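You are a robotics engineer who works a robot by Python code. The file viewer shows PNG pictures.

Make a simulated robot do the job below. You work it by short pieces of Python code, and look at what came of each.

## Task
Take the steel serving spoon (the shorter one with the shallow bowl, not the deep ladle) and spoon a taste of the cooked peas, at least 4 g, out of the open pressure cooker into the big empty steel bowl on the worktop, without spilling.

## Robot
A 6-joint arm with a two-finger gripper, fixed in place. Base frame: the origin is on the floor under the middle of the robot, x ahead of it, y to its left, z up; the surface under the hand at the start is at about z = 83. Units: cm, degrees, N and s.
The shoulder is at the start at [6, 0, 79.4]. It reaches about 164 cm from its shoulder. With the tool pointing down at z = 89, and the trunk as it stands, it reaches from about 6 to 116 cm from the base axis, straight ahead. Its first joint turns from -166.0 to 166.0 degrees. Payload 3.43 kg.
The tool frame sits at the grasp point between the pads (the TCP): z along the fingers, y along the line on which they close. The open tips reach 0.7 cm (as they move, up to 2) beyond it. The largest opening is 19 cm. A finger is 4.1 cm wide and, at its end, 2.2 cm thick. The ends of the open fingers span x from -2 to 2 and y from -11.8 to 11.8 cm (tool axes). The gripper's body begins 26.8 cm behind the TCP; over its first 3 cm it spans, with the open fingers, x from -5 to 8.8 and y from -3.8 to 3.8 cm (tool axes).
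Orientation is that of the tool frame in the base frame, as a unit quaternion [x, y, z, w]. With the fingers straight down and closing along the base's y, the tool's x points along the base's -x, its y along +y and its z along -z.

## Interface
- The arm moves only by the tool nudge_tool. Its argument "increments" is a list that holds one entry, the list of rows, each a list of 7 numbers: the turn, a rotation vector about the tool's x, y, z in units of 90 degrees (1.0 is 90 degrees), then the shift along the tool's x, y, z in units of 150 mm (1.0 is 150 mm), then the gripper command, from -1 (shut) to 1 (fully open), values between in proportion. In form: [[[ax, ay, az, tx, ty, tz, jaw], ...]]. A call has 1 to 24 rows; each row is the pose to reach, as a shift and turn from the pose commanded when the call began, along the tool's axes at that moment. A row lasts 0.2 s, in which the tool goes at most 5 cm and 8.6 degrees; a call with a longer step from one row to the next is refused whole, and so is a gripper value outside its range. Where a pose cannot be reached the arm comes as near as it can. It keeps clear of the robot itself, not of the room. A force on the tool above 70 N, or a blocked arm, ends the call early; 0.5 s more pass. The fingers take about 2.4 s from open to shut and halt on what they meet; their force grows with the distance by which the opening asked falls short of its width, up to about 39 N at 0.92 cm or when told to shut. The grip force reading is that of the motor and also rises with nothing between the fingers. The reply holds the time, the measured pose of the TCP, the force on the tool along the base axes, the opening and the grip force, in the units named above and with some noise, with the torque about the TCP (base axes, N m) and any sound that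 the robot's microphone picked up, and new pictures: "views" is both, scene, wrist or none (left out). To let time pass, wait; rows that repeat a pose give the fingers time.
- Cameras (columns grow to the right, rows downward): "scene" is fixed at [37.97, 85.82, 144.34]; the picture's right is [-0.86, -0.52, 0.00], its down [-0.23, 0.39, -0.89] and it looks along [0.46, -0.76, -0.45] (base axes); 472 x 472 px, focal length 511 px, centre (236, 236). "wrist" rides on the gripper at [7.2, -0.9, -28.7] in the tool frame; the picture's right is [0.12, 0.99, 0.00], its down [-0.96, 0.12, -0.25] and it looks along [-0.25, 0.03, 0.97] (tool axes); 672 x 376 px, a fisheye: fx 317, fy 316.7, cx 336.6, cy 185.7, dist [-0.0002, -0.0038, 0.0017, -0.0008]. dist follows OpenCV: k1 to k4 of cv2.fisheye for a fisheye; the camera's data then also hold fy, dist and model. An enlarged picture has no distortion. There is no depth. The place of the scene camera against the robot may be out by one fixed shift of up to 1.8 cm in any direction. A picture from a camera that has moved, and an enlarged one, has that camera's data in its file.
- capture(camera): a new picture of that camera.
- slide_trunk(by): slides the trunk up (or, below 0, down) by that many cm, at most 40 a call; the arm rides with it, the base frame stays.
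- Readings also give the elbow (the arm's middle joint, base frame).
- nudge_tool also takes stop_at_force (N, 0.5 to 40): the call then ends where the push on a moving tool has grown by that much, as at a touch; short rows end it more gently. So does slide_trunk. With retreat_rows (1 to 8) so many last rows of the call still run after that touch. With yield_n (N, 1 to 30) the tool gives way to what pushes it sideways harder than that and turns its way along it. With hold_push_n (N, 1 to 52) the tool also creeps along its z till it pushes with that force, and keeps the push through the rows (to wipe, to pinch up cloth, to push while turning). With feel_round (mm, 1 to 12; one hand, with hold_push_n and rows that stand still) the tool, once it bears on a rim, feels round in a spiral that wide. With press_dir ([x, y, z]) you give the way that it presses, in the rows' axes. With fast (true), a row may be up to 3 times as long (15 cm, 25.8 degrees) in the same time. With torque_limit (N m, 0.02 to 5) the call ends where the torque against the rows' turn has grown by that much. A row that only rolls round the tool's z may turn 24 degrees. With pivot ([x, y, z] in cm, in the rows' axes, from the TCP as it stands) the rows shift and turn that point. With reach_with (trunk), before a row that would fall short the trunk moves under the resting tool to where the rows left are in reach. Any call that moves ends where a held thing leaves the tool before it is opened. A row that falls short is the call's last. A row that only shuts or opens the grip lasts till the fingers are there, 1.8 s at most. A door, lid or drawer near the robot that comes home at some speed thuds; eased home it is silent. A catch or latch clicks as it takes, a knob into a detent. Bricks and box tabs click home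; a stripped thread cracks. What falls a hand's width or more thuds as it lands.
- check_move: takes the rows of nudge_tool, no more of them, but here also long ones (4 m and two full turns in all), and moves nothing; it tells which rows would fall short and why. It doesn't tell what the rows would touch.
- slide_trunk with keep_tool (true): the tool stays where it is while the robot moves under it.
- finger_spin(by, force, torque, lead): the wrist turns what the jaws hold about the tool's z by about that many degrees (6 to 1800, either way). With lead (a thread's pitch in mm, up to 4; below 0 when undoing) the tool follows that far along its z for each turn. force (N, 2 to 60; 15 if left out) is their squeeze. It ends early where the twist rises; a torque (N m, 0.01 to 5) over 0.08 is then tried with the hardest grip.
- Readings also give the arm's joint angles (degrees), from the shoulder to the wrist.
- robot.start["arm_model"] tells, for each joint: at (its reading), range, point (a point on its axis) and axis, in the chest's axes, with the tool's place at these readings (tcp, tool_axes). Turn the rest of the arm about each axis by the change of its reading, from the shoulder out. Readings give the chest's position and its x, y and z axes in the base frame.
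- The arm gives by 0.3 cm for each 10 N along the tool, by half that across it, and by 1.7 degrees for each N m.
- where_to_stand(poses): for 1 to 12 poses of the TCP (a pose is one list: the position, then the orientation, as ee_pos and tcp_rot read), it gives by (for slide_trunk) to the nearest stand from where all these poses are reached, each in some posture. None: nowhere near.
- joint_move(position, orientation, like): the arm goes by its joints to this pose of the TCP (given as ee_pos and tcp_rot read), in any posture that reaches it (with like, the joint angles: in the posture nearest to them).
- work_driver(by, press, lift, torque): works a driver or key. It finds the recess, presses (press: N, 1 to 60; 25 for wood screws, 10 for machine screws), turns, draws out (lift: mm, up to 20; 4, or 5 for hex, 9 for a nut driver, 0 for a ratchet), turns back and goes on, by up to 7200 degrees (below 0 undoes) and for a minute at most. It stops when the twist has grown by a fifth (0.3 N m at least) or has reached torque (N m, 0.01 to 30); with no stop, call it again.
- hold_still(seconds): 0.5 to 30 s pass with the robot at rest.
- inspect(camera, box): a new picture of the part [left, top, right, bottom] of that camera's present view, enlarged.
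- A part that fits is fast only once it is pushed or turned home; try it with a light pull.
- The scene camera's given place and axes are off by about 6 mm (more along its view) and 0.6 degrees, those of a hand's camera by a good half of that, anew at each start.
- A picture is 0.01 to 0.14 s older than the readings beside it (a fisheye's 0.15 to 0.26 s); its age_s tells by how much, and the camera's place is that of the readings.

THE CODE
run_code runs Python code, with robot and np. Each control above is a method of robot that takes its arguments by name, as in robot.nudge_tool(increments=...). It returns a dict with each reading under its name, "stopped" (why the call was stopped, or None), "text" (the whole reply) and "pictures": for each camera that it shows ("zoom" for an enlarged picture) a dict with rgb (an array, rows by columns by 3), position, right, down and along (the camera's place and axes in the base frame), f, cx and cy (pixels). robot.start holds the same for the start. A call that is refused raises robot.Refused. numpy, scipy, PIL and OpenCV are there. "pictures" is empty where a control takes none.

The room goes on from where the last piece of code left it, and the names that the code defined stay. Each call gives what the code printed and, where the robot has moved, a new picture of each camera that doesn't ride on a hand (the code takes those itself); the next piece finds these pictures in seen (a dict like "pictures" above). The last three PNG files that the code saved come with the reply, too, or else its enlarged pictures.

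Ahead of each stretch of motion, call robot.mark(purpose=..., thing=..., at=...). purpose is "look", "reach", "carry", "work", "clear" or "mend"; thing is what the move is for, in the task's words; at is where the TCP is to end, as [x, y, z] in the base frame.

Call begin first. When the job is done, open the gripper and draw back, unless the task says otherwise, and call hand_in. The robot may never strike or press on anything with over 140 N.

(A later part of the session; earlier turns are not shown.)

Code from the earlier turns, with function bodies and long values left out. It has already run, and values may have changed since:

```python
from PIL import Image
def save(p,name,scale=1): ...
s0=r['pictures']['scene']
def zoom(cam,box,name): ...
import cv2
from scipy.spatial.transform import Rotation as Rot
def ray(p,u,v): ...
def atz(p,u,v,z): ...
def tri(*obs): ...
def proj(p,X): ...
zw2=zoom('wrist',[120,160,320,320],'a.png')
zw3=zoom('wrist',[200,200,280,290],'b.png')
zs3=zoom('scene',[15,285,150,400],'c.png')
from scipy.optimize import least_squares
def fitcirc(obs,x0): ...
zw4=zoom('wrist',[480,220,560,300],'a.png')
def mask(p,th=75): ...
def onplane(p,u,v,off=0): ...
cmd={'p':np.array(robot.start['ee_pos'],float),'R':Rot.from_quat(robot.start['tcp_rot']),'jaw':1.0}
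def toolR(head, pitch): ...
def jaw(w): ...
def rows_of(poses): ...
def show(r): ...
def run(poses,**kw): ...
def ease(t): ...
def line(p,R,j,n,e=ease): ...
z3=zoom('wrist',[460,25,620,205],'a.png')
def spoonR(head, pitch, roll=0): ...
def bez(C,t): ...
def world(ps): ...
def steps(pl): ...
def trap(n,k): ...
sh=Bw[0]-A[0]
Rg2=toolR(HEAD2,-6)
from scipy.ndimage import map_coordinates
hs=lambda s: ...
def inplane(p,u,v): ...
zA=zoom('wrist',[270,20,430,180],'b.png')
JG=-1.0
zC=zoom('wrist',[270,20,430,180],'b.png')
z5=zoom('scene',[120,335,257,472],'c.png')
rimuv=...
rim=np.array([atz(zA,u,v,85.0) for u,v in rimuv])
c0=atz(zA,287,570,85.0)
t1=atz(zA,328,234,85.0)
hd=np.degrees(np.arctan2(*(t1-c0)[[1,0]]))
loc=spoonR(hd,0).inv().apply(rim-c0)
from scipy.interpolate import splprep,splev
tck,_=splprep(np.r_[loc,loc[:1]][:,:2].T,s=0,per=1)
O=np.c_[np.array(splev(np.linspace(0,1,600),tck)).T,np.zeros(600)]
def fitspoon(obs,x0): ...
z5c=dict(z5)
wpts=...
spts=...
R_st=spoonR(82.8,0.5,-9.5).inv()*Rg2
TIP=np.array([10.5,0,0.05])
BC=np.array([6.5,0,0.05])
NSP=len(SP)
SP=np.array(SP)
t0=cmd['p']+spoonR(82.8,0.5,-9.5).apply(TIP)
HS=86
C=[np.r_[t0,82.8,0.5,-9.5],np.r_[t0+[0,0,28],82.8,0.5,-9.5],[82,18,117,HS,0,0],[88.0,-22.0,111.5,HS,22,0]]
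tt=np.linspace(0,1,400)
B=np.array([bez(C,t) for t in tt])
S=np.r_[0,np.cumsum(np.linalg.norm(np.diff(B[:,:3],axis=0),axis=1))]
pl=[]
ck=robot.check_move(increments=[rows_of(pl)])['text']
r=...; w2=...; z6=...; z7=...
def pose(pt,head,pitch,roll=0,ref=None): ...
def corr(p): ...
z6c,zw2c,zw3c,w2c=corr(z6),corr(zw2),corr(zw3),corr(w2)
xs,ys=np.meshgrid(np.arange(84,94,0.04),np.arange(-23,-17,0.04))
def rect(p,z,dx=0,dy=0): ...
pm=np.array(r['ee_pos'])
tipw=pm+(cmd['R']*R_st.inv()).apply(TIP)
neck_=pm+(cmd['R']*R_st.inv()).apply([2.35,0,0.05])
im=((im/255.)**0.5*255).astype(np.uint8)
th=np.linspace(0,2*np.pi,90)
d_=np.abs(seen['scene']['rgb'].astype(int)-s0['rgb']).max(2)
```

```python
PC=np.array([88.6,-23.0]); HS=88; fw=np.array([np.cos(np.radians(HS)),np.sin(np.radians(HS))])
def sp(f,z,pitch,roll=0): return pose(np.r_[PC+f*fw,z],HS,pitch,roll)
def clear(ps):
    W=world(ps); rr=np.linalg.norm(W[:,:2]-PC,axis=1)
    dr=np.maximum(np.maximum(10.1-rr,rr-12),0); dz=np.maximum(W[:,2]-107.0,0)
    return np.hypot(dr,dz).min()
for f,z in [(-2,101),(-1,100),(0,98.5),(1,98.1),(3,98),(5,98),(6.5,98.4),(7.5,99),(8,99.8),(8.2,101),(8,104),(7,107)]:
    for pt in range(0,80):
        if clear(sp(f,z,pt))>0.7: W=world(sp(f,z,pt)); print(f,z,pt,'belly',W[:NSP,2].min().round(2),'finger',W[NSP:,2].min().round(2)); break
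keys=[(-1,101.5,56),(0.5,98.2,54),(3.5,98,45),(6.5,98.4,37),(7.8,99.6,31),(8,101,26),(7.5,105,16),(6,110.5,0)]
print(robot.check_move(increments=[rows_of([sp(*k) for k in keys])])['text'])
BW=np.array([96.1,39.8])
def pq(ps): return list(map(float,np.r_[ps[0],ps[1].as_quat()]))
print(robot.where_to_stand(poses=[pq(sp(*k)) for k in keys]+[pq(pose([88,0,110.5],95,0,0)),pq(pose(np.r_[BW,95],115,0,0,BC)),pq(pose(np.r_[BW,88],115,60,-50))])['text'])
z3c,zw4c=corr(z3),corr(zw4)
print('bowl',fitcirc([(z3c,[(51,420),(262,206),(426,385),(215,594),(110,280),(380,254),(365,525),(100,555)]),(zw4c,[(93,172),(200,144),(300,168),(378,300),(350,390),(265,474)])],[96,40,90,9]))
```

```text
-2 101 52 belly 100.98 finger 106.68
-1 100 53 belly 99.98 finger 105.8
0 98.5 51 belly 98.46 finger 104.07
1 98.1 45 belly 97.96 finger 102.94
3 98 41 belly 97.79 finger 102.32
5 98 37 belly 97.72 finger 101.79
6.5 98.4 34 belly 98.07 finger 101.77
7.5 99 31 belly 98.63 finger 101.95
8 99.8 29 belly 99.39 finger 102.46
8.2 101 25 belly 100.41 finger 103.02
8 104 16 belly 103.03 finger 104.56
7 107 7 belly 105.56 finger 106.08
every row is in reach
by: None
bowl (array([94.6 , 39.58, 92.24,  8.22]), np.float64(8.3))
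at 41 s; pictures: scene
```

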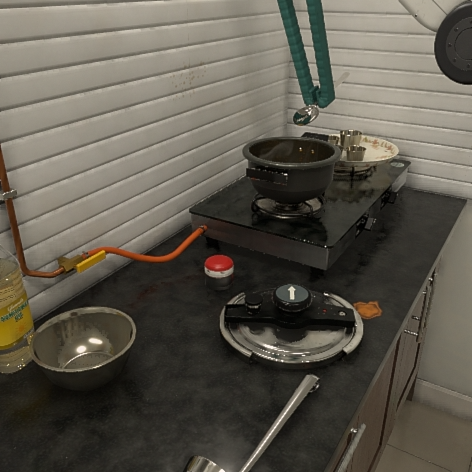

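```python
def ik(ps,tz=0):
    z=ps[1].apply([0,0,1.]); w=ps[0]-41.5*z-np.array([6,0,79.36+tz]); rr=np.hypot(*w[:2]); d=np.linalg.norm(w)
    if d>122.3: return round(d,1),None
    el=np.arctan2(w[2],rr)-np.arccos((d*d+51.46**2-70.92**2)/(2*d*51.46))
    f=np.r_[w[:2]/rr*np.cos(el),np.sin(el)]; return float(round(d,1)),float(round(np.degrees(np.arccos(f@z)),1))
print('now',ik((cmd['p'],cmd['R'])))
print([ik(sp(*k)) for k in keys])
for nm,ps in [('out',pose([88,-8,110.5],90,0,0)),('out2',pose([88,0,110.5],95,0,0)),('out3',pose([86,0,110.5],90,0,0)),('out4',pose([85,10,110.5],90,0,0)),('out5',pose([87,22,108],90,0,0)),('bowl',pose(np.r_[BW,95],115,0,0,BC)),('bowl95',pose(np.r_[BW,95],95,0,0,BC)),('t1',pose(np.r_[BW,93],95,20,-15,BC)),('t2',pose(np.r_[BW,91],95,40,-45,BC)),('t3',pose(np.r_[BW,91],95,50,-70,BC)),('tip',pose(np.r_[BW,88],115,60,-50))]:
    print(nm,ik(ps),ik(ps,7),robot.where_to_stand(poses=[pq(ps)])['text'])
zs3c=dict(zs3); zs3c['position']=zs3['position']+np.array([-0.1,0,0])
print('bowl',fitcirc([(z3c,[(51,420),(262,206),(426,385),(215,594),(110,280),(380,254),(365,525),(100,555)]),(zw4c,[(93,172),(200,144),(300,168),(378,300),(350,390),(265,474)]),(zs3c,[(49,250),(423,195),(280,111),(180,338),(100,166),(370,276),(100,320),(380,131)])],[96,40,90,9]))
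print('bowl floor',atz(z3c,143,418,83.3))
```

```text
now (120.1, 121.9)
[(107.0, 100.1), (105.7, 98.3), (107.3, 98.9), (108.7, 100.2), (110.0, 102.0), (111.4, 103.9), (114.6, 110.2), (118.9, 122.1)]
out (116.6, 117.9) (112.4, 108.4) by: None
out2 (116.2, 117.3) (112.0, 107.9) by: 0.0
out3 (113.7, 113.9) (109.4, 105.1) by: 0.0
out4 (112.0, 111.5) (107.7, 103.1) by: 0.0
out5 (112.1, 109.0) (107.9, 100.7) by: 0.0
bowl (120.1, 115.1) (117.0, 105.0) by: None
bowl95 (116.6, 105.9) (113.4, 97.6) by: None
t1 (111.2, 90.8) (107.8, 83.5) by: 0.0
t2 (93.7, 61.9) (90.6, 57.7) by: 0.0
t3 (77.5, 48.0) (74.7, 48.5) by: 0.0
tip (82.8, 48.6) (79.8, 47.5) by: 0.0
bowl (array([95.46, 39.97, 90.99,  8.62]), np.float64(10.5))
bowl floor [95.99617944 39.89284973 83.3       ]
at 41 s; pictures: scene
```

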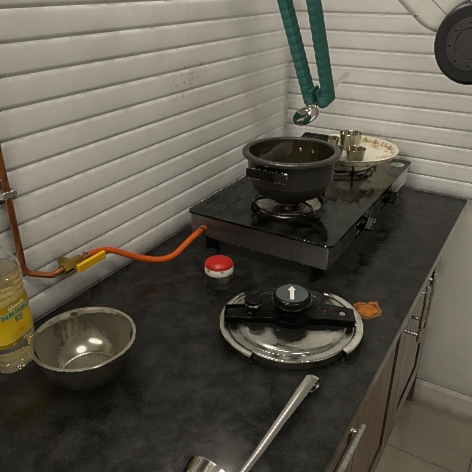

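```python
from scipy.interpolate import PchipInterpolator as PI
endp=sp(6.5,98.4,35)
robot.mark(purpose='work',thing='cooked peas in the pressure cooker',at=[float(v) for v in endp[0]])
t0=cmd['p']+(cmd['R']*R_st.inv()).apply(TIP)
e=np.r_[PC-1.4*fw,100.8]
C=[np.r_[t0,86,22,0],np.r_[PC-2.6*fw,105,HS,50,0],np.r_[e,HS,55,0]]
pl=[]
for t in trap(10,2):
    b=bez(C,t); pl.append(pose(b[:3],*b[3:]))
print(steps(pl),[round(float(clear(q)),1) for q in pl])
r=run(pl)
za=zoom('wrist',[250,0,450,200],'a.png')
K=np.array([(-1.4,100.8,55),(-0.2,99.1,53.5),(1.2,98.15,48),(3.5,98.0,42),(6.5,98.4,35)])
u=np.r_[0,np.cumsum(np.linalg.norm(np.diff(K[:,:2],axis=0),axis=1))]; F=PI(u/u[-1],K)
pl=[sp(*F(t)) for t in np.linspace(0,1,19)[1:]]
print(steps(pl),[round(float(clear(q)),1) for q in pl])
if not r['stopped']:
    r=run(pl,stop_at_force=3.5)
zb=zoom('wrist',[270,20,430,180],'b.png')
z7=zoom('scene',[225,80,365,220],'c.png')
```

```text
(np.float64(1.17), np.float64(5.94)) [6.6, 5.7, 4.7, 3.9, 3.3, 2.9, 2.2, 1.6, 1.6, 1.7]
{'stopped': None, 'time': 43.2, 'ee_pos': [88.23, -30.22, 109.29], 'tcp_rot': [0.683, 0.601, -0.343, 0.233], 'wrist_force': [1.0, 0.3, -0.2], 'torque': [0.01, -0.02, 0.0], 'opening': 0.66, 'finger_force': 38.4, 'joint angles': [0.0, 29.3, 0.0, 68.5, -47.2, 95.8, 98.4], 'trunk travel left (down, up)': [-16.9, 7.1]}
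a.png (672, 672, 3) {'position': array([ 93.16,  -4.4 , 122.84]), 'right': array([ 0.9791, -0.0896, -0.1825]), 'down': array([ 0.1189, -0.4754,  0.8717]), 'along': array([-0.1648, -0.8752, -0.4548]), 'f': 898.0, 'cx': 287.1, 'cy': 629.3, 'age_s': 0.173}
(np.float64(0.57), np.float64(1.94)) [1.4, 1.1, 1.0, 1.1, 1.1, 1.3, 1.5, 1.7, 1.6, 1.6, 1.5, 1.4, 1.4, 1.3, 1.2, 1.2, 1.1, 1.1]
{'stopped': None, 'time': 47.2, 'ee_pos': [88.64, -25.06, 104.47], 'tcp_rot': [0.715, 0.649, -0.232, 0.117], 'wrist_force': [0.5, -0.8, -0.4], 'torque': [-0.11, -0.02, -0.01], 'opening': 0.66, 'finger_force': 38.6, 'joint angles': [3.5, 29.2, 0.0, 64.3, -28.8, 95.5, 91.5], 'trunk travel left (down, up)': [-16.9, 7.1]}
b.png (672, 672, 3) {'position': array([ 93.18,  -5.22, 125.83]), 'right': array([ 0.9814, -0.0252, -0.1907]), 'down': array([ 0.1102, -0.7388,  0.6648]), 'along': array([-0.1576, -0.6734, -0.7222]), 'f': 1160.6, 'cx': 277.5, 'cy': 692.6, 'age_s': 0.185}
c.png (472, 472, 3) {'position': array([ 37.97,  85.82, 144.34]), 'right': array([-0.8559, -0.5172,  0.    ]), 'down': array([-0.2329,  0.3855, -0.8928]), 'along': array([ 0.4618, -0.7641, -0.4504]), 'f': 1723.8, 'cx': 37.1, 'cy': 525.9, 'age_s': 0.019}
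at 49 s; pictures: scene, a.png, b.png, c.png
```

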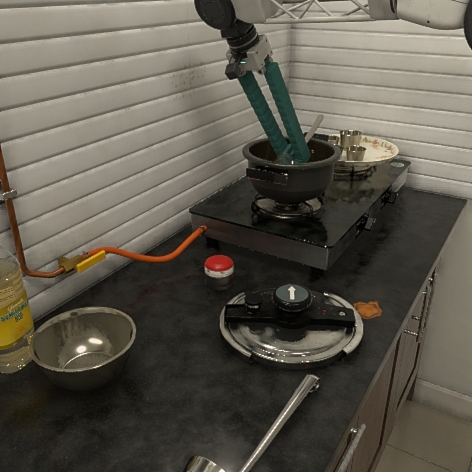

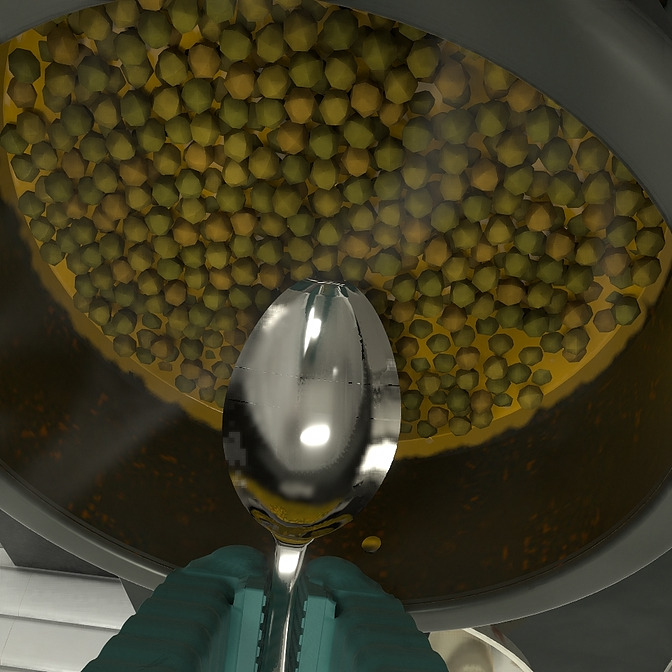

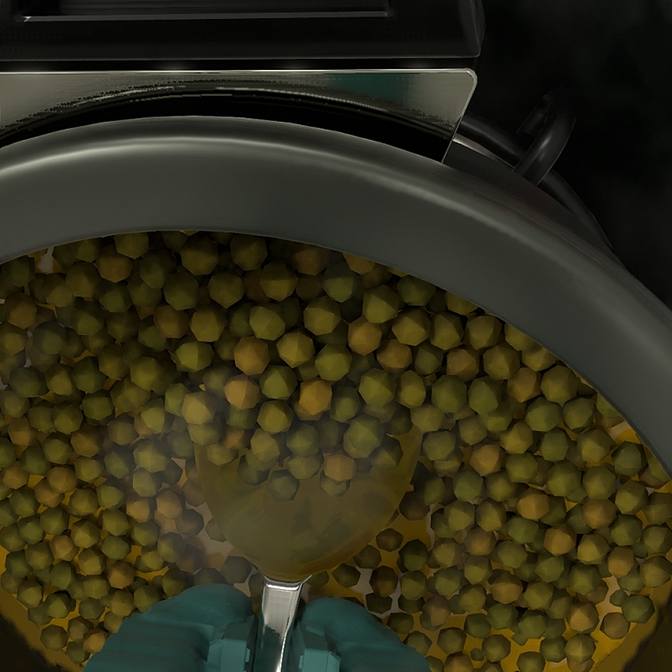

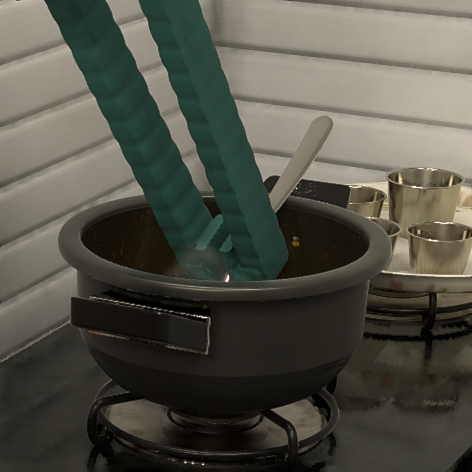

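```python
K=np.array([(6.5,98.4,35,0),(7.3,99.6,30,0),(7.5,101,26.3,0),(7.2,104,17.3,-0.3),(6.2,107,7.5,-1.2),(4.8,109.9,0,-2.3)])
u=np.r_[0,np.cumsum(np.linalg.norm(np.diff(K[:,:2],axis=0),axis=1))]; F=PI(u/u[-1],K)
pl=[]
for t in trap(20,3):
    f,z,pt,dx=F(t); pl.append(pose(np.r_[PC+f*fw+[dx,0],z],HS,pt,0))
print(steps(pl),[round(float(clear(q)),1) for q in pl],ik(pl[-1]))
ck=robot.check_move(increments=[rows_of(pl)])['text']; print(ck)
if 'every row' in ck:
    robot.mark(purpose='work',thing='cooked peas in the pressure cooker',at=[float(v) for v in pl[-1][0]])
    r=run(pl,stop_at_force=5)
    zb=zoom('wrist',[270,20,430,180],'b.png')
    z7=zoom('scene',[255,100,335,180],'c.png')
```

```text
(np.float64(0.55), np.float64(2.33)) [1.1, 1.0, 0.9, 0.9, 1.0, 1.1, 1.1, 1.1, 1.1, 1.1, 1.1, 1.0, 1.1, 1.1, 1.2, 1.3, 1.5, 1.7, 1.8, 1.8] (117.2, 118.7)
every row is in reach
{'stopped': None, 'time': 53.1, 'ee_pos': [86.22, -28.61, 109.94], 'tcp_rot': [0.719, 0.688, -0.017, -0.099], 'wrist_force': [0.1, 0.1, -0.2], 'torque': [0.0, -0.02, -0.04], 'opening': 0.66, 'finger_force': 38.6, 'joint angles': [21.1, 34.6, 0.0, 42.9, 3.2, 113.5, 72.4], 'trunk travel left (down, up)': [-16.9, 7.1]}
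b.png (672, 672, 3) {'position': array([ 90.33, -24.77, 138.86]), 'right': array([ 0.9844,  0.0849, -0.1541]), 'down': array([ 0.1038, -0.9875,  0.1187]), 'along': array([-0.1421, -0.1328, -0.9809]), 'f': 1160.6, 'cx': 277.5, 'cy': 692.6, 'age_s': 0.181}
c.png (472, 472, 3) {'position': array([ 37.97,  85.82, 144.34]), 'right': array([-0.8559, -0.5172,  0.    ]), 'down': array([-0.2329,  0.3855, -0.8928]), 'along': array([ 0.4618, -0.7641, -0.4504]), 'f': 3016.7, 'cx': -112.1, 'cy': 802.4, 'age_s': 0.018}
at 55 s; pictures: scene, b.png, c.png
```

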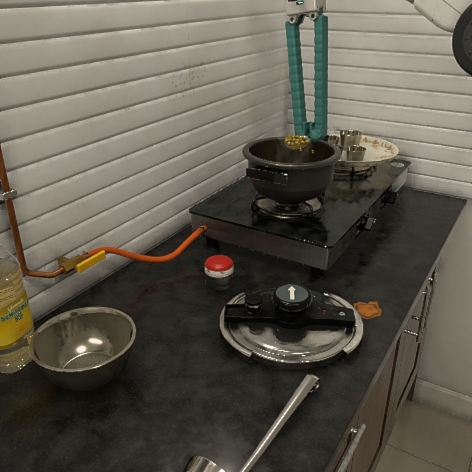

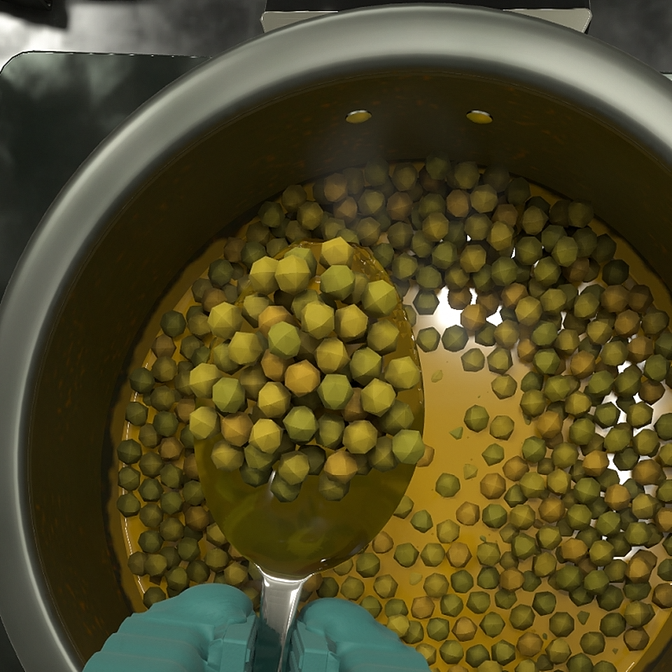

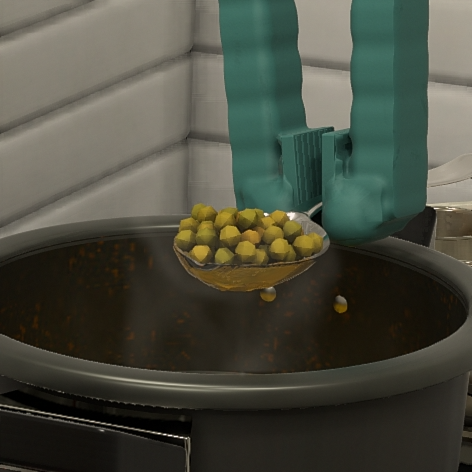

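```python
za=zoom('wrist',[305,55,395,145],'a.png')
r=robot.hold_still(seconds=1.5); show(r)
zb=zoom('wrist',[305,55,395,145],'b.png')
z7=zoom('scene',[275,120,325,170],'c.png')
fl=cv2.calcOpticalFlowFarneback(cv2.cvtColor(za['rgb'],cv2.COLOR_RGB2GRAY),cv2.cvtColor(zb['rgb'],cv2.COLOR_RGB2GRAY),None,0.5,3,31,3,5,1.2,0)
print(np.linalg.norm(fl,axis=2)[150:550:40,100:520:40].round(1))
```

```text
a.png (672, 672, 3) {'position': array([ 90.33, -24.78, 138.86]), 'right': array([ 0.9844,  0.0849, -0.1538]), 'down': array([ 0.1037, -0.9875,  0.1187]), 'along': array([-0.1417, -0.1328, -0.981 ]), 'f': 2139.5, 'cx': 237.8, 'cy': 948.1, 'age_s': 0.172}
{'stopped': None, 'time': 56.2, 'ee_pos': [86.23, -28.61, 109.92], 'tcp_rot': [0.718, 0.688, -0.017, -0.099], 'wrist_force': [0.4, 0.5, -0.8], 'torque': [-0.04, -0.01, -0.02], 'opening': 0.66, 'finger_force': 38.6, 'joint angles': [21.1, 34.7, 0.0, 42.8, 3.1, 113.6, 72.4], 'trunk travel left (down, up)': [-16.9, 7.1]}
mean force: [0.09, 0.22, -1.13]
b.png (672, 672, 3) {'position': array([ 90.33, -24.79, 138.86]), 'right': array([ 0.9844,  0.0849, -0.1537]), 'down': array([ 0.1036, -0.9875,  0.1184]), 'along': array([-0.1417, -0.1325, -0.981 ]), 'f': 2139.5, 'cx': 237.8, 'cy': 948.1, 'age_s': 0.199}
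c.png (472, 472, 3) {'position': array([ 37.97,  85.82, 144.34]), 'right': array([-0.8559, -0.5172,  0.    ]), 'down': array([-0.2329,  0.3855, -0.8928]), 'along': array([ 0.4618, -0.7641, -0.4504]), 'f': 4826.7, 'cx': -368.2, 'cy': 1095.0, 'age_s': 0.023}
[[0.1 0.4 0.3 0.5 0.6 0.5 0.4 0.5 2.2 0.2 0.3]
 [0.3 0.3 0.5 0.4 0.5 0.3 0.3 0.4 0.3 0.3 0.3]
 [0.3 0.4 0.3 0.4 0.4 0.3 0.4 0.4 0.3 0.4 0.3]
 [0.5 0.4 0.4 0.3 0.4 0.4 0.4 0.2 0.2 0.2 0.3]
 [0.3 0.4 0.4 0.4 0.4 0.4 0.4 0.4 0.4 0.4 0.4]
 [0.5 0.4 0.3 0.3 0.3 0.3 0.3 0.3 0.5 0.3 0.2]
 [0.5 0.5 0.4 0.5 0.4 0.3 0.2 0.3 0.3 0.3 1.2]
 [0.4 0.4 0.3 0.3 0.3 0.3 0.3 0.3 0.2 0.2 0.3]
 [0.  0.5 0.3 0.5 0.3 0.5 0.3 0.3 0.2 0.2 0.3]
 [0.4 0.4 0.3 0.4 0.4 0.3 0.3 0.2 0.2 0.3 0.2]]
at 56 s; pictures: scene, a.png, b.png, c.png
```

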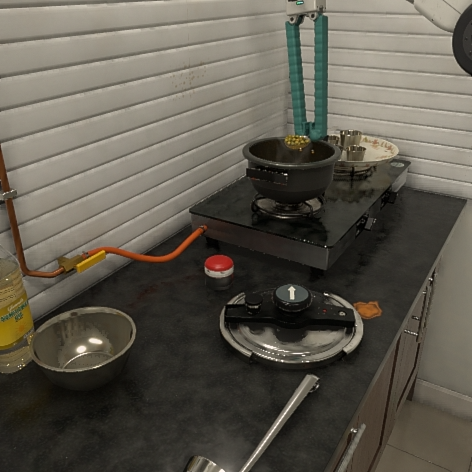

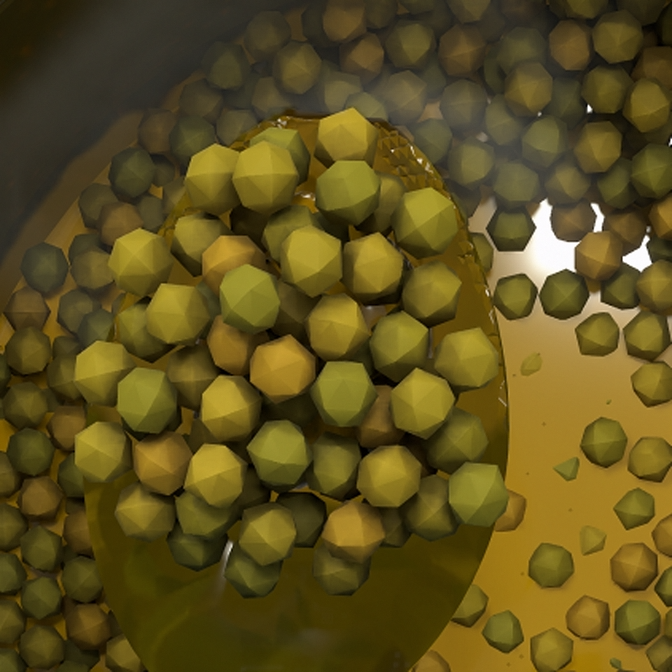

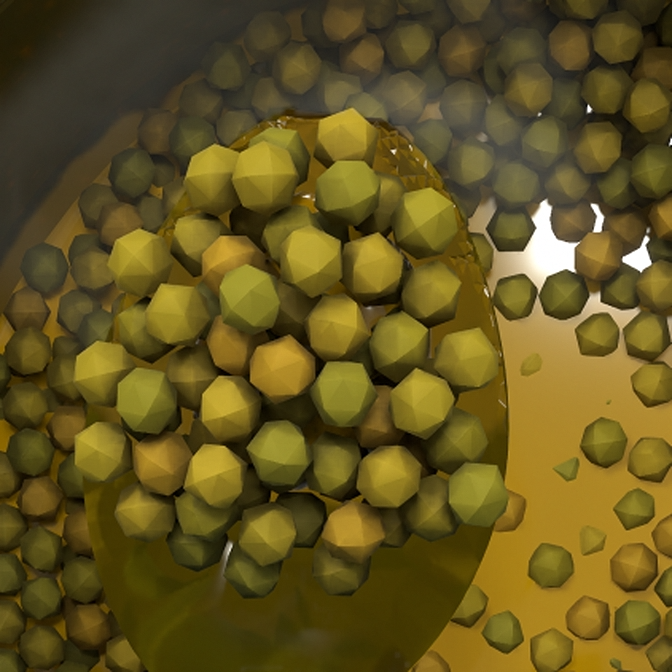

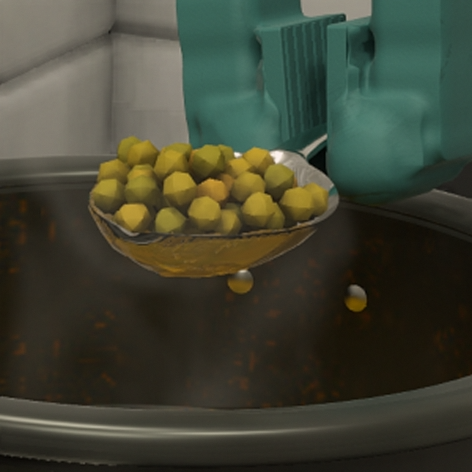

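```python
from scipy.interpolate import CubicSpline
BW=np.array([95.8,39.9])
b0=cmd['p']+(cmd['R']*R_st.inv()).apply(BC); print(b0)
K=np.array([np.r_[b0,88],[85.3,-16.5,110.9,88],[85,-7,111.4,88],[86.5,6,111.4,88],[89,17.5,110.3,88],[92.5,29,104.5,88],[95.8,39.9,94.8,88]])
u=np.r_[0,np.cumsum(np.linalg.norm(np.diff(K[:,:3],axis=0),axis=1))]; F=CubicSpline(u/u[-1],K,bc_type='natural')
pl=[]
for i in range(1,25):
    b=F(ease(i/24)); pl.append(pose(b[:3],b[3],0,0,BC))
P=np.array([cmd['p']]*2+[q[0] for q in pl]+[pl[-1][0]]); print('acc',np.linalg.norm(np.diff(P,2,axis=0),axis=1).max()/0.04)
print(steps(pl),[round(float(clear(q)),1) for q in pl],[ik(q)[1] for q in pl])
ck=robot.check_move(increments=[rows_of(pl)])['text']; print(ck)
if 'every row' in ck and min(clear(q) for q in pl)>1.4 and max(ik(q)[1] for q in pl)<119.8:
    robot.mark(purpose='carry',thing='spoonful of cooked peas to the big steel bowl',at=[float(v) for v in pl[-1][0]])
    r=run(pl)
    w3=robot.capture(camera='wrist')['pictures']['wrist']; save(w3,'a.png',2)
    zb=zoom('wrist',[305,55,395,145],'b.png')
    z7=zoom('scene',[10,235,180,405],'c.png')
```

```text
[ 86.3279196  -22.20048734 109.9       ]
acc 16.31081711487481
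(np.float64(4.51), np.float64(0.0)) [1.9, 1.9, 2.0, 2.0, 2.2, 2.3, 2.4, 2.1, 3.0, 2.8, 2.4, 2.2, 4.4, 8.1, 11.9, 15.3, 18.4, 21.0, 23.2, 25.0, 26.5, 27.5, 28.2, 28.4] [118.6, 118.3, 117.8, 117.2, 116.4, 115.7, 114.9, 114.2, 113.7, 113.4, 113.4, 113.4, 113.3, 112.7, 111.5, 110.1, 108.5, 107.0, 105.6, 104.4, 103.5, 102.8, 102.5, 102.3]
every row is in reach
{'stopped': None, 'time': 61.4, 'ee_pos': [95.55, 33.7, 94.8], 'tcp_rot': [0.718, 0.688, -0.02, -0.099], 'wrist_force': [0.2, -0.1, -1.6], 'torque': [-0.05, 0.02, 0.03], 'opening': 0.66, 'finger_force': 38.5, 'joint angles': [-16.6, 40.3, 0.0, 49.3, 9.2, 97.5, 109.8], 'trunk travel left (down, up)': [-16.9, 7.1]}
b.png (672, 672, 3) {'position': array([ 99.65,  37.34, 123.71]), 'right': array([ 0.9842,  0.0854, -0.1549]), 'down': array([ 0.1044, -0.9875,  0.1185]), 'along': array([-0.1429, -0.1328, -0.9808]), 'f': 2139.5, 'cx': 237.8, 'cy': 948.1, 'age_s': 0.198}
c.png (472, 472, 3) {'position': array([ 37.97,  85.82, 144.34]), 'right': array([-0.8559, -0.5172,  0.    ]), 'down': array([-0.2329,  0.3855, -0.8928]), 'along': array([ 0.4618, -0.7641, -0.4504]), 'f': 1419.6, 'cx': 627.5, 'cy': 2.8, 'age_s': 0.022}
at 61 s; pictures: scene, a.png, b.png, c.png
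```

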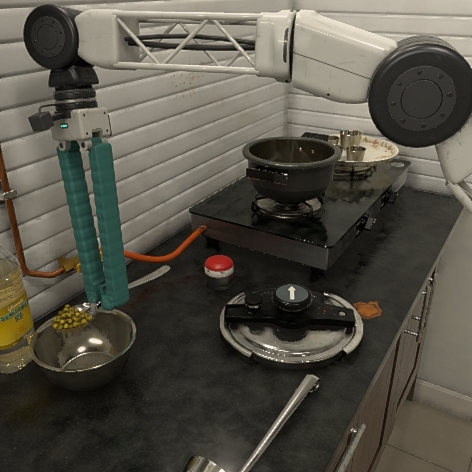

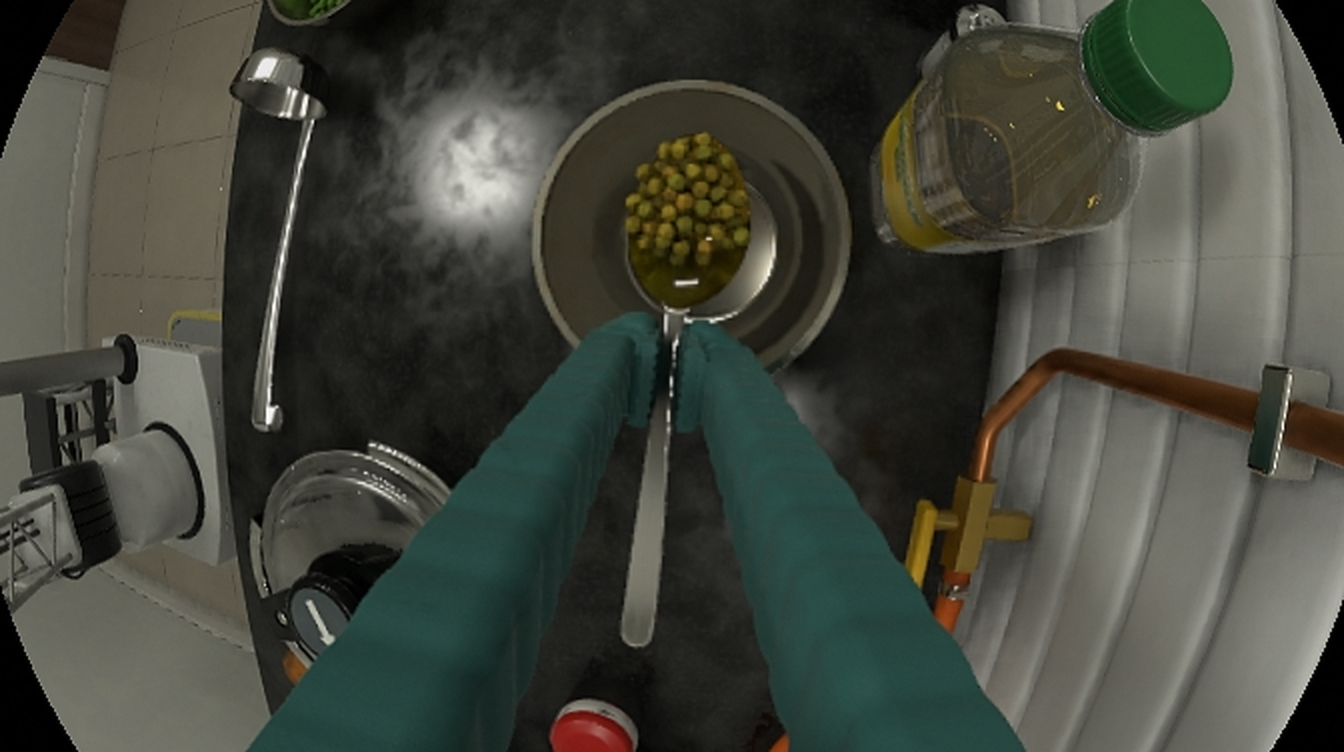

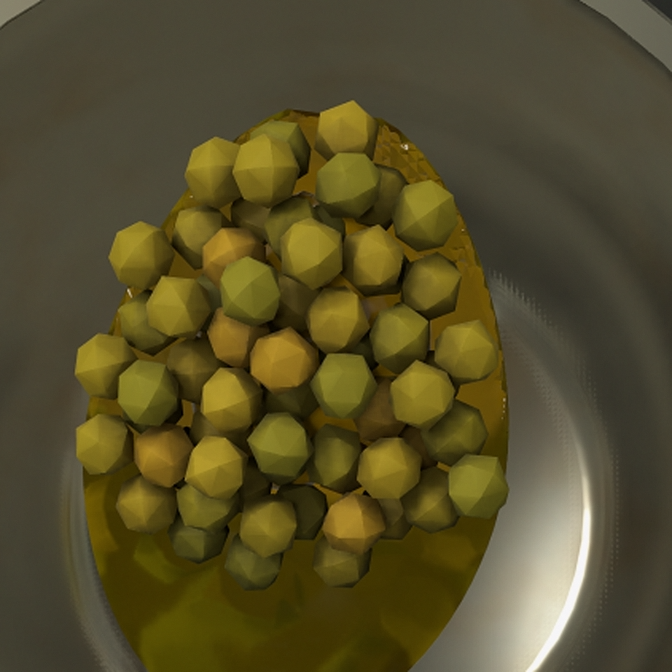

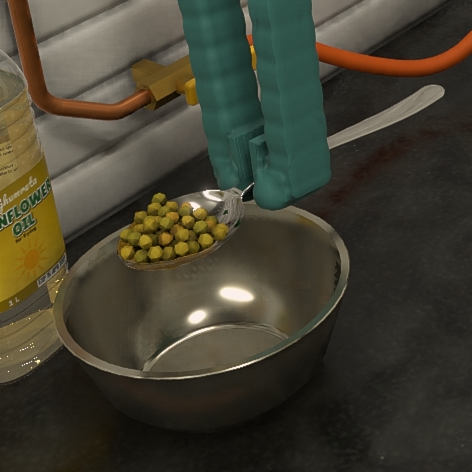

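```python
w3c=corr(w3)
fb=fitcirc([(z3c,[(51,420),(262,206),(426,385),(215,594),(380,254),(365,525),(100,555)]),(w3c,[(u/2-.25,v/2-.25) for u,v in [(531,235),(695,80),(852,235),(580,122),(810,130),(570,345),(800,355)]])],[96,40,90,9]); print(fb)
BW=fb[0][:2]; ZB=fb[0][2]
FP=np.array([[x,y,z] for x in (-2,0,2) for y in (-3.2,0,3.2) for z in np.arange(0,-27,-1.)]+[[x,y,z] for x in (-5,10) for y in (-5,5) for z in (-26,-32,-45)])
def allp(ps): return np.r_[world(ps),ps[0]+ps[1].apply(FP)]
def clearB(ps):
    W=allp(ps); rr=np.linalg.norm(W[:,:2]-BW,axis=1)
    prof=np.array([(r_,83.4) for r_ in np.arange(0,4.6,0.3)]+[(np.interp(z,[83.4,84.5,87,ZB],[4.6,6,7.2,8.1]),z) for z in np.linspace(83.4,ZB,25)]+[(8.5,ZB+.1),(8.8,ZB)])
    d=np.hypot(rr[:,None]-prof[:,0],W[:,2:3]-prof[:,1]).min()
    db=np.hypot(np.maximum(np.linalg.norm(W[:,:2]-[109.5,45],axis=1)-5,0),np.maximum(W[:,2]-112,0)).min()
    return round(float(d),1),round(float(db),1)
b0=cmd['p']+(cmd['R']*R_st.inv()).apply(BC)
K=np.array([np.r_[b0,0,0],np.r_[BW+[0,-0.3],91.7,20,-9],np.r_[BW+[0.2,-0.8],90.2,37,-24],np.r_[BW+[0.6,-1.1],90,50,-50],np.r_[BW+[1,-1.1],90.3,55,-82]])
u=np.r_[0,np.cumsum(np.linalg.norm(np.diff(K[:,3:],axis=0),axis=1))]; F=PI(u/u[-1],K)
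pl=[]
for t in trap(22,3):
    b=F(t); pl.append(pose(b[:3],88,b[3],b[4],BC))
pl+=[pl[-1]]*2
print(steps(pl),[clearB(q) for q in pl]); print('wrist',pl[-1][0]-41.5*pl[-1][1].apply([0,0,1]))
ck=robot.check_move(increments=[rows_of(pl)])['text']; print(ck)
if 'every row' in ck and min(clearB(q)[0] for q in pl)>1.0 and min(clearB(q)[1] for q in pl)>3:
    robot.mark(purpose='work',thing='tip the peas into the big steel bowl',at=[float(v) for v in pl[-1][0]])
    r=run(pl)
    zb=zoom('wrist',[250,0,450,200],'b.png')
    z7=zoom('scene',[10,265,150,405],'c.png')
```

```text
(array([95.41, 39.68, 90.94,  8.63]), np.float64(4.3))
(np.float64(0.26), np.float64(5.75)) [(1.7, 6.6), (1.5, 6.7), (1.3, 6.9), (1.2, 6.6), (1.2, 6.4), (1.3, 7.0), (1.4, 7.2), (1.4, 7.2), (1.6, 7.2), (1.8, 7.2), (2.0, 7.2), (2.1, 7.2), (2.2, 7.2), (2.3, 7.3), (2.4, 7.3), (2.5, 7.3), (2.5, 7.3), (2.5, 7.3), (2.5, 7.4), (2.5, 7.4), (2.4, 7.4), (2.4, 7.4), (2.4, 7.4), (2.4, 7.4)]
wrist [ 57.18518554  43.67977311 106.58031202]
every row is in reach
{'stopped': None, 'time': 66.3, 'ee_pos': [96.3, 35.09, 95.72], 'tcp_rot': [0.324, 0.735, 0.102, 0.586], 'wrist_force': [-0.2, 0.1, -0.6], 'torque': [0.0, -0.01, -0.01], 'opening': 0.66, 'finger_force': 38.3, 'joint angles': [-40.8, 22.0, 0.0, 116.7, -105.9, 54.3, 172.2], 'trunk travel left (down, up)': [-16.9, 7.1]}
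mean force: [0.09, 0.33, -0.61]
b.png (672, 672, 3) {'position': array([68.49, 45.17, 97.84]), 'right': array([0.3435, 0.8334, 0.4329]), 'down': array([-0.0902, -0.4296,  0.8985]), 'along': array([ 0.9348, -0.3477, -0.0724]), 'f': 898.0, 'cx': 287.1, 'cy': 629.3, 'age_s': 0.2}
c.png (472, 472, 3) {'position': array([ 37.97,  85.82, 144.34]), 'right': array([-0.8559, -0.5172,  0.    ]), 'down': array([-0.2329,  0.3855, -0.8928]), 'along': array([ 0.4618, -0.7641, -0.4504]), 'f': 1723.8, 'cx': 761.9, 'cy': -97.8, 'age_s': 0.033}
at 68 s; pictures: scene, b.png, c.png
```

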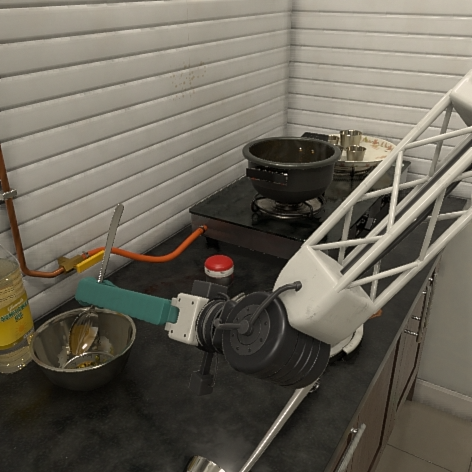

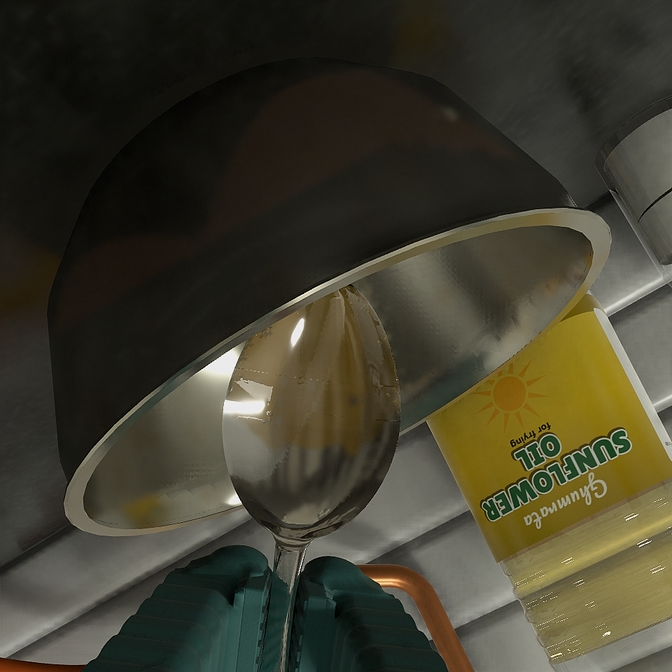

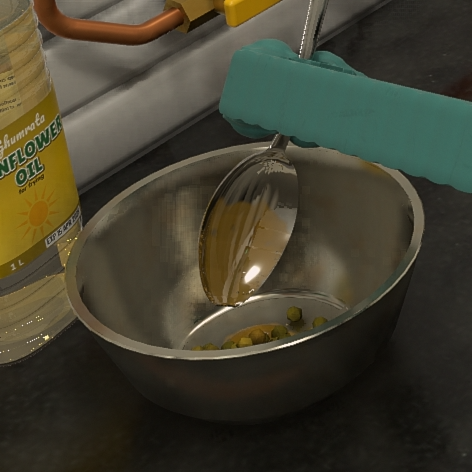

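```python
gp=np.array([73.62,42.28,85.1]); Rp=spoonR(81.2,0.5,-9.5)
be=gp+Rp.apply(BC)+[0,0,1.0]
b0=cmd['p']+(cmd['R']*R_st.inv()).apply(BC)
T=[0,2,6,10,14,18,21,24]
K=np.array([np.r_[b0,88,55,-82],np.r_[b0+[-0.1,0,0.4],88,53,-75],np.r_[BW+[0.3,-0.6],92.6,87,38,-50],np.r_[BW+[-0.8,0.2],94.8,86,18,-27],np.r_[BW+[-6,2.2],95.6,84,3,-12],np.r_[80.5,46.0,93.6,82,0.5,-9.5],np.r_[be[:2]+[1.2,-0.5],89.2,81.2,0.5,-9.5],np.r_[be,81.2,0.5,-9.5]])
F=CubicSpline(T,K,bc_type='clamped')
pl=[pose(F(i)[:3],*F(i)[3:],BC) for i in range(1,25)]
print(steps(pl),[clearB(q)[0] for q in pl],[float(world(q)[:,2].min().round(1)) for q in pl[-8:]],[world(q)[0].round(1) for q in pl[-8:]])
ck=robot.check_move(increments=[rows_of(pl)])['text']; print(ck)
if 'every row' in ck and min(clearB(q)[0] for q in pl)>1.0 and steps(pl)[1]<8.6:
    robot.mark(purpose='carry',thing='steel serving spoon back to its place',at=[float(v) for v in gp])
    r=run(pl)
    w4=robot.capture(camera='wrist')['pictures']['wrist']; save(w4,'a.png',2)
```

```text
(np.float64(2.69), np.float64(8.11)) [2.5, 2.6, 2.9, 3.1, 3.4, 3.5, 3.7, 3.8, 3.9, 3.8, 3.6, 3.4, 3.1, 2.9, 2.5, 2.5, 3.5, 4.7, 6.0, 7.4, 8.7, 9.5, 9.8, 9.9] [92.5, 91.6, 90.3, 88.8, 87.2, 85.6, 84.5, 84.0] [array([80. , 22. , 92.7]), array([77.6, 23.1, 91.8]), array([75.5, 24. , 90.6]), array([73.9, 24.8, 89.1]), array([72.6, 25.4, 87.4]), array([71.9, 25.7, 85.9]), array([71.5, 25.8, 84.7]), array([71.4, 25.9, 84.2])]
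every row is in reach
{'stopped': None, 'time': 73.3, 'ee_pos': [73.63, 42.83, 86.86], 'tcp_rot': [0.765, 0.642, 0.027, -0.037], 'wrist_force': [0.0, -0.6, -0.8], 'torque': [-0.01, -0.01, 0.0], 'opening': 0.66, 'finger_force': 38.8, 'joint angles': [-29.8, 20.6, 0.0, 92.6, 5.3, 64.6, 127.7], 'trunk travel left (down, up)': [-16.9, 7.1]}
at 73 s; pictures: scene, a.png
```

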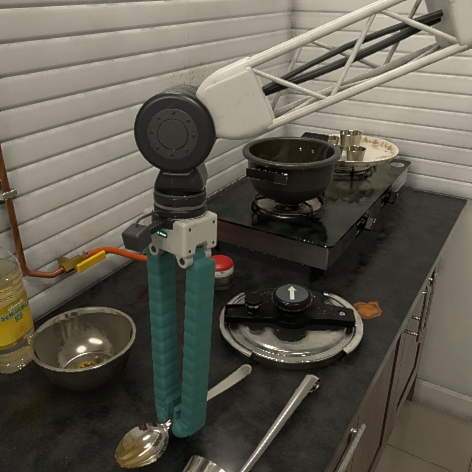

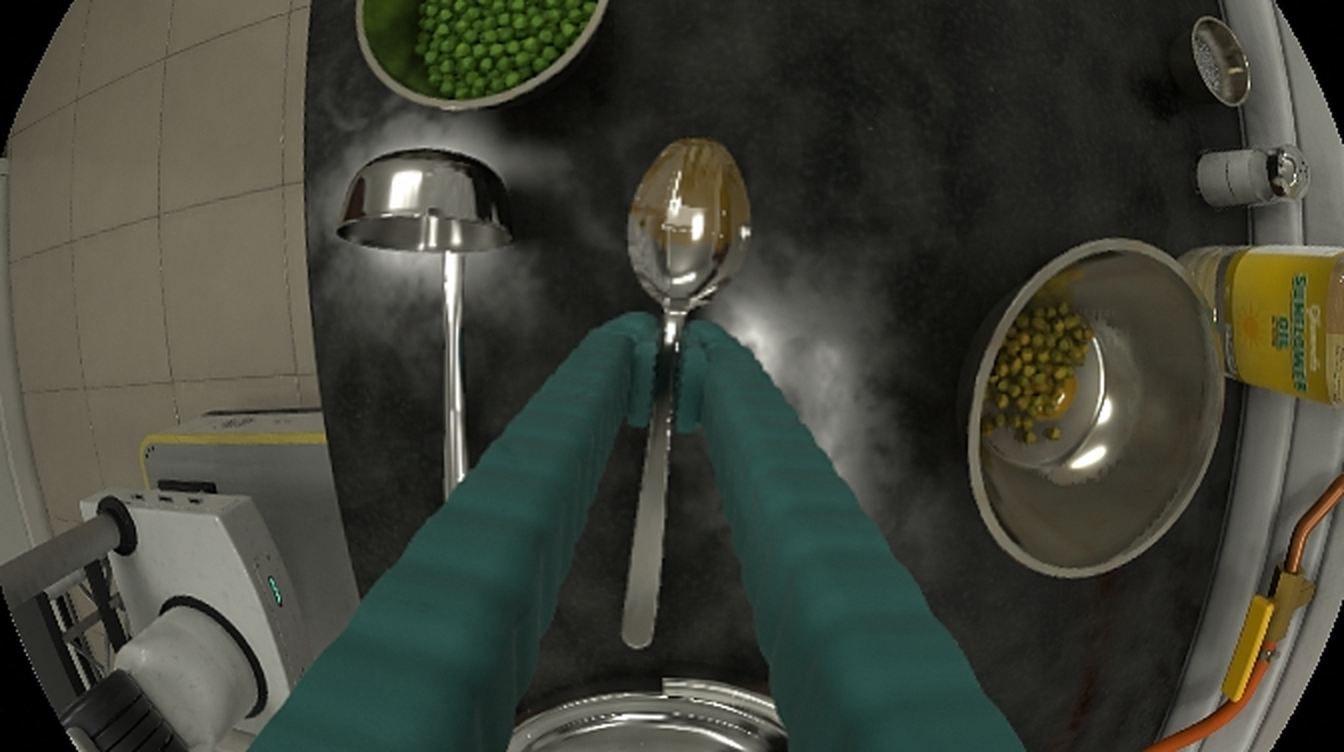

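```python
cmd['p']=np.array(r['ee_pos']); cmd['R']=Rot.from_quat(r['tcp_rot'])
Rt=Rp*R_st; tgt=np.array([73.62,42.45,85.12])
r=run(line(tgt,Rt,JG,6,e=lambda t:1-(1-t)**2),stop_at_force=2.5)
if r['ee_pos'][2]<85.45:
    up=np.array([76.0,38.5,108.0])
    robot.mark(purpose='clear',thing='steel serving spoon',at=[float(v) for v in up])
    p0=cmd['p'].copy(); R0=cmd['R']
    pl=[(p0,R0,jaw(4.0))]
    for t in trap(12,3): pl.append((bez([p0,p0+[0,0,14],up],t),R0,jaw(4+4*t)))
    r=run(pl)
    w5=robot.capture(camera='wrist')['pictures']['wrist']; save(w5,'a.png',2)
    u,v=proj(w5,[95.5,39.7,85])[0]
    zb=zoom('wrist',[int(u-55),int(v-55),int(u+65),int(v+65)],'b.png')
    s5=robot.capture(camera='scene')['pictures']['scene']; save(s5,'c.png',2)
```

```text
{'stopped': None, 'time': 74.7, 'ee_pos': [73.53, 42.26, 85.08], 'tcp_rot': [0.761, 0.646, 0.037, -0.036], 'wrist_force': [0.8, 0.0, 0.1], 'torque': [-0.01, 0.04, -0.02], 'opening': 0.66, 'finger_force': 38.1, 'joint angles': [-29.5, 20.1, 0.0, 95.4, 5.5, 61.2, 126.3], 'trunk travel left (down, up)': [-16.9, 7.1]}
{'stopped': None, 'time': 78.3, 'ee_pos': [75.87, 38.46, 107.82], 'tcp_rot': [0.759, 0.649, 0.039, -0.036], 'wrist_force': [-0.5, -0.4, -0.5], 'torque': [-0.05, 0.0, 0.0], 'opening': 7.99, 'finger_force': 0.1, 'joint angles': [-26.2, 17.5, 0.0, 73.6, 5.1, 85.5, 124.8], 'trunk travel left (down, up)': [-16.9, 7.1]}
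b.png (672, 672, 3) {'position': array([ 75.55,  42.65, 137.14]), 'right': array([ 0.9993, -0.0363,  0.0078]), 'down': array([-0.037 , -0.989 ,  0.1434]), 'along': array([ 0.0026, -0.1435, -0.9896]), 'f': 1449.1, 'cx': -270.8, 'cy': 479.3, 'age_s': 0.198}
at 78 s; pictures: scene, a.png, b.png, c.png
```

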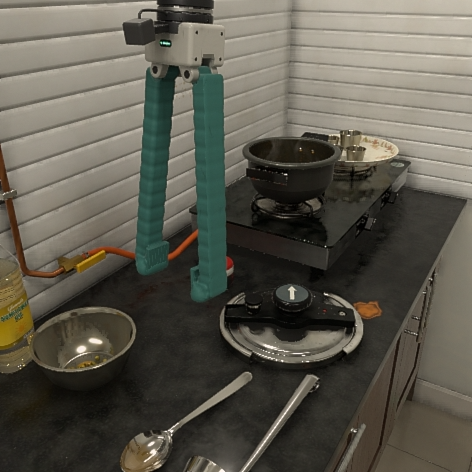

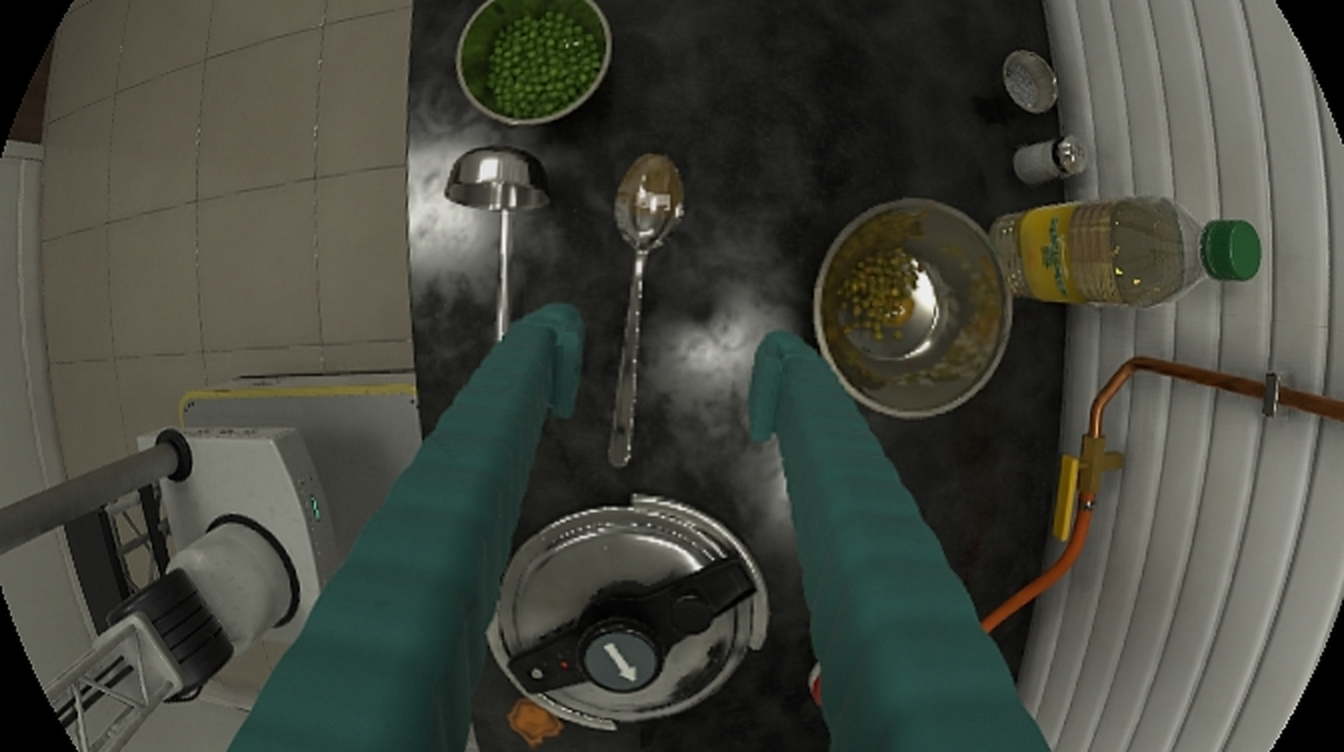

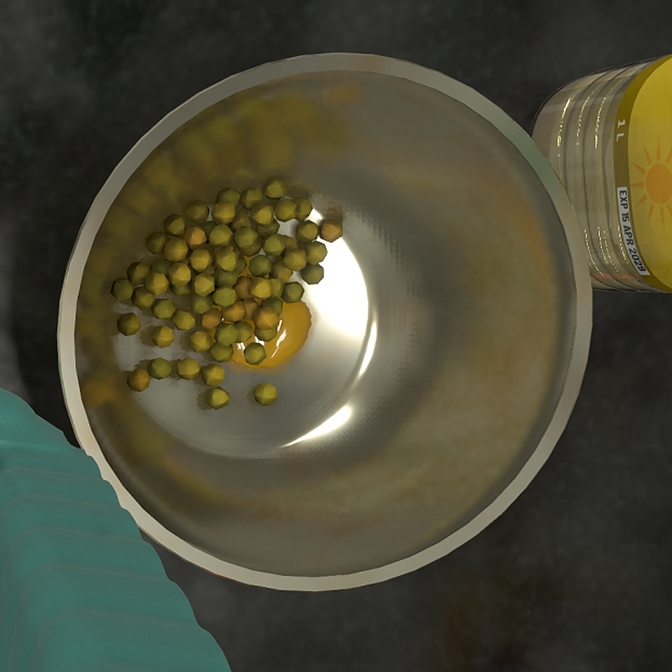

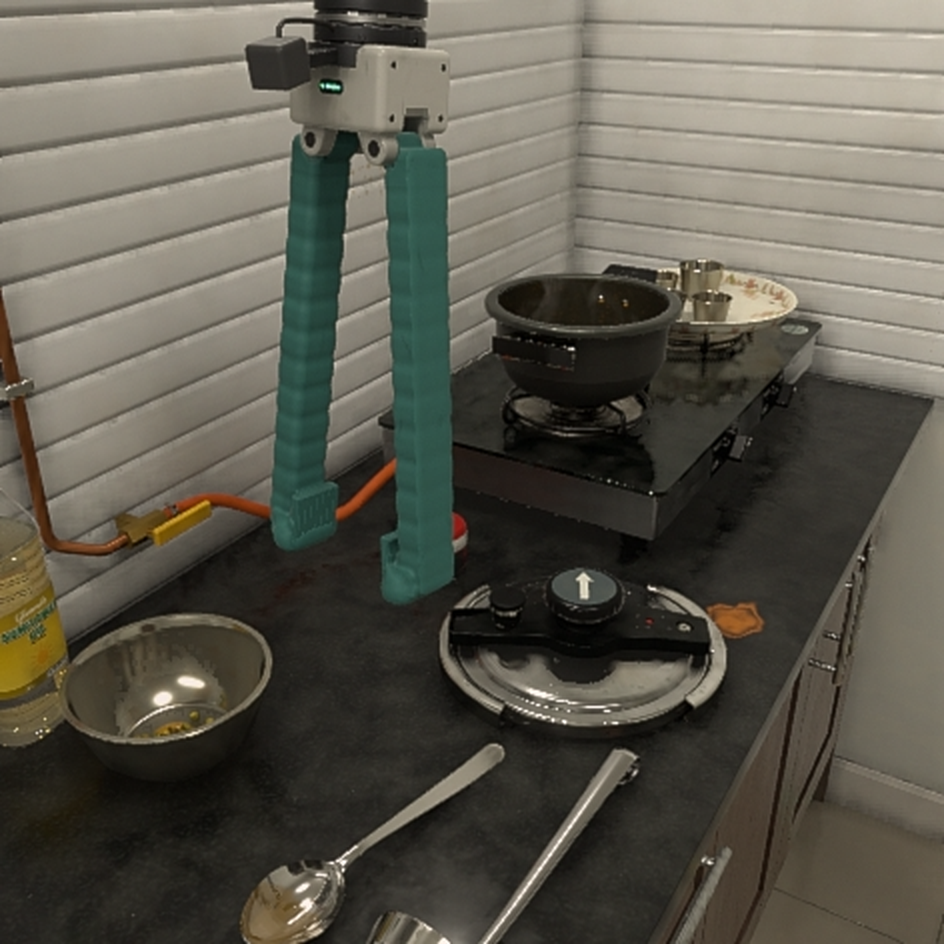

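Request:
hand_in()

```text
Handed in.
```

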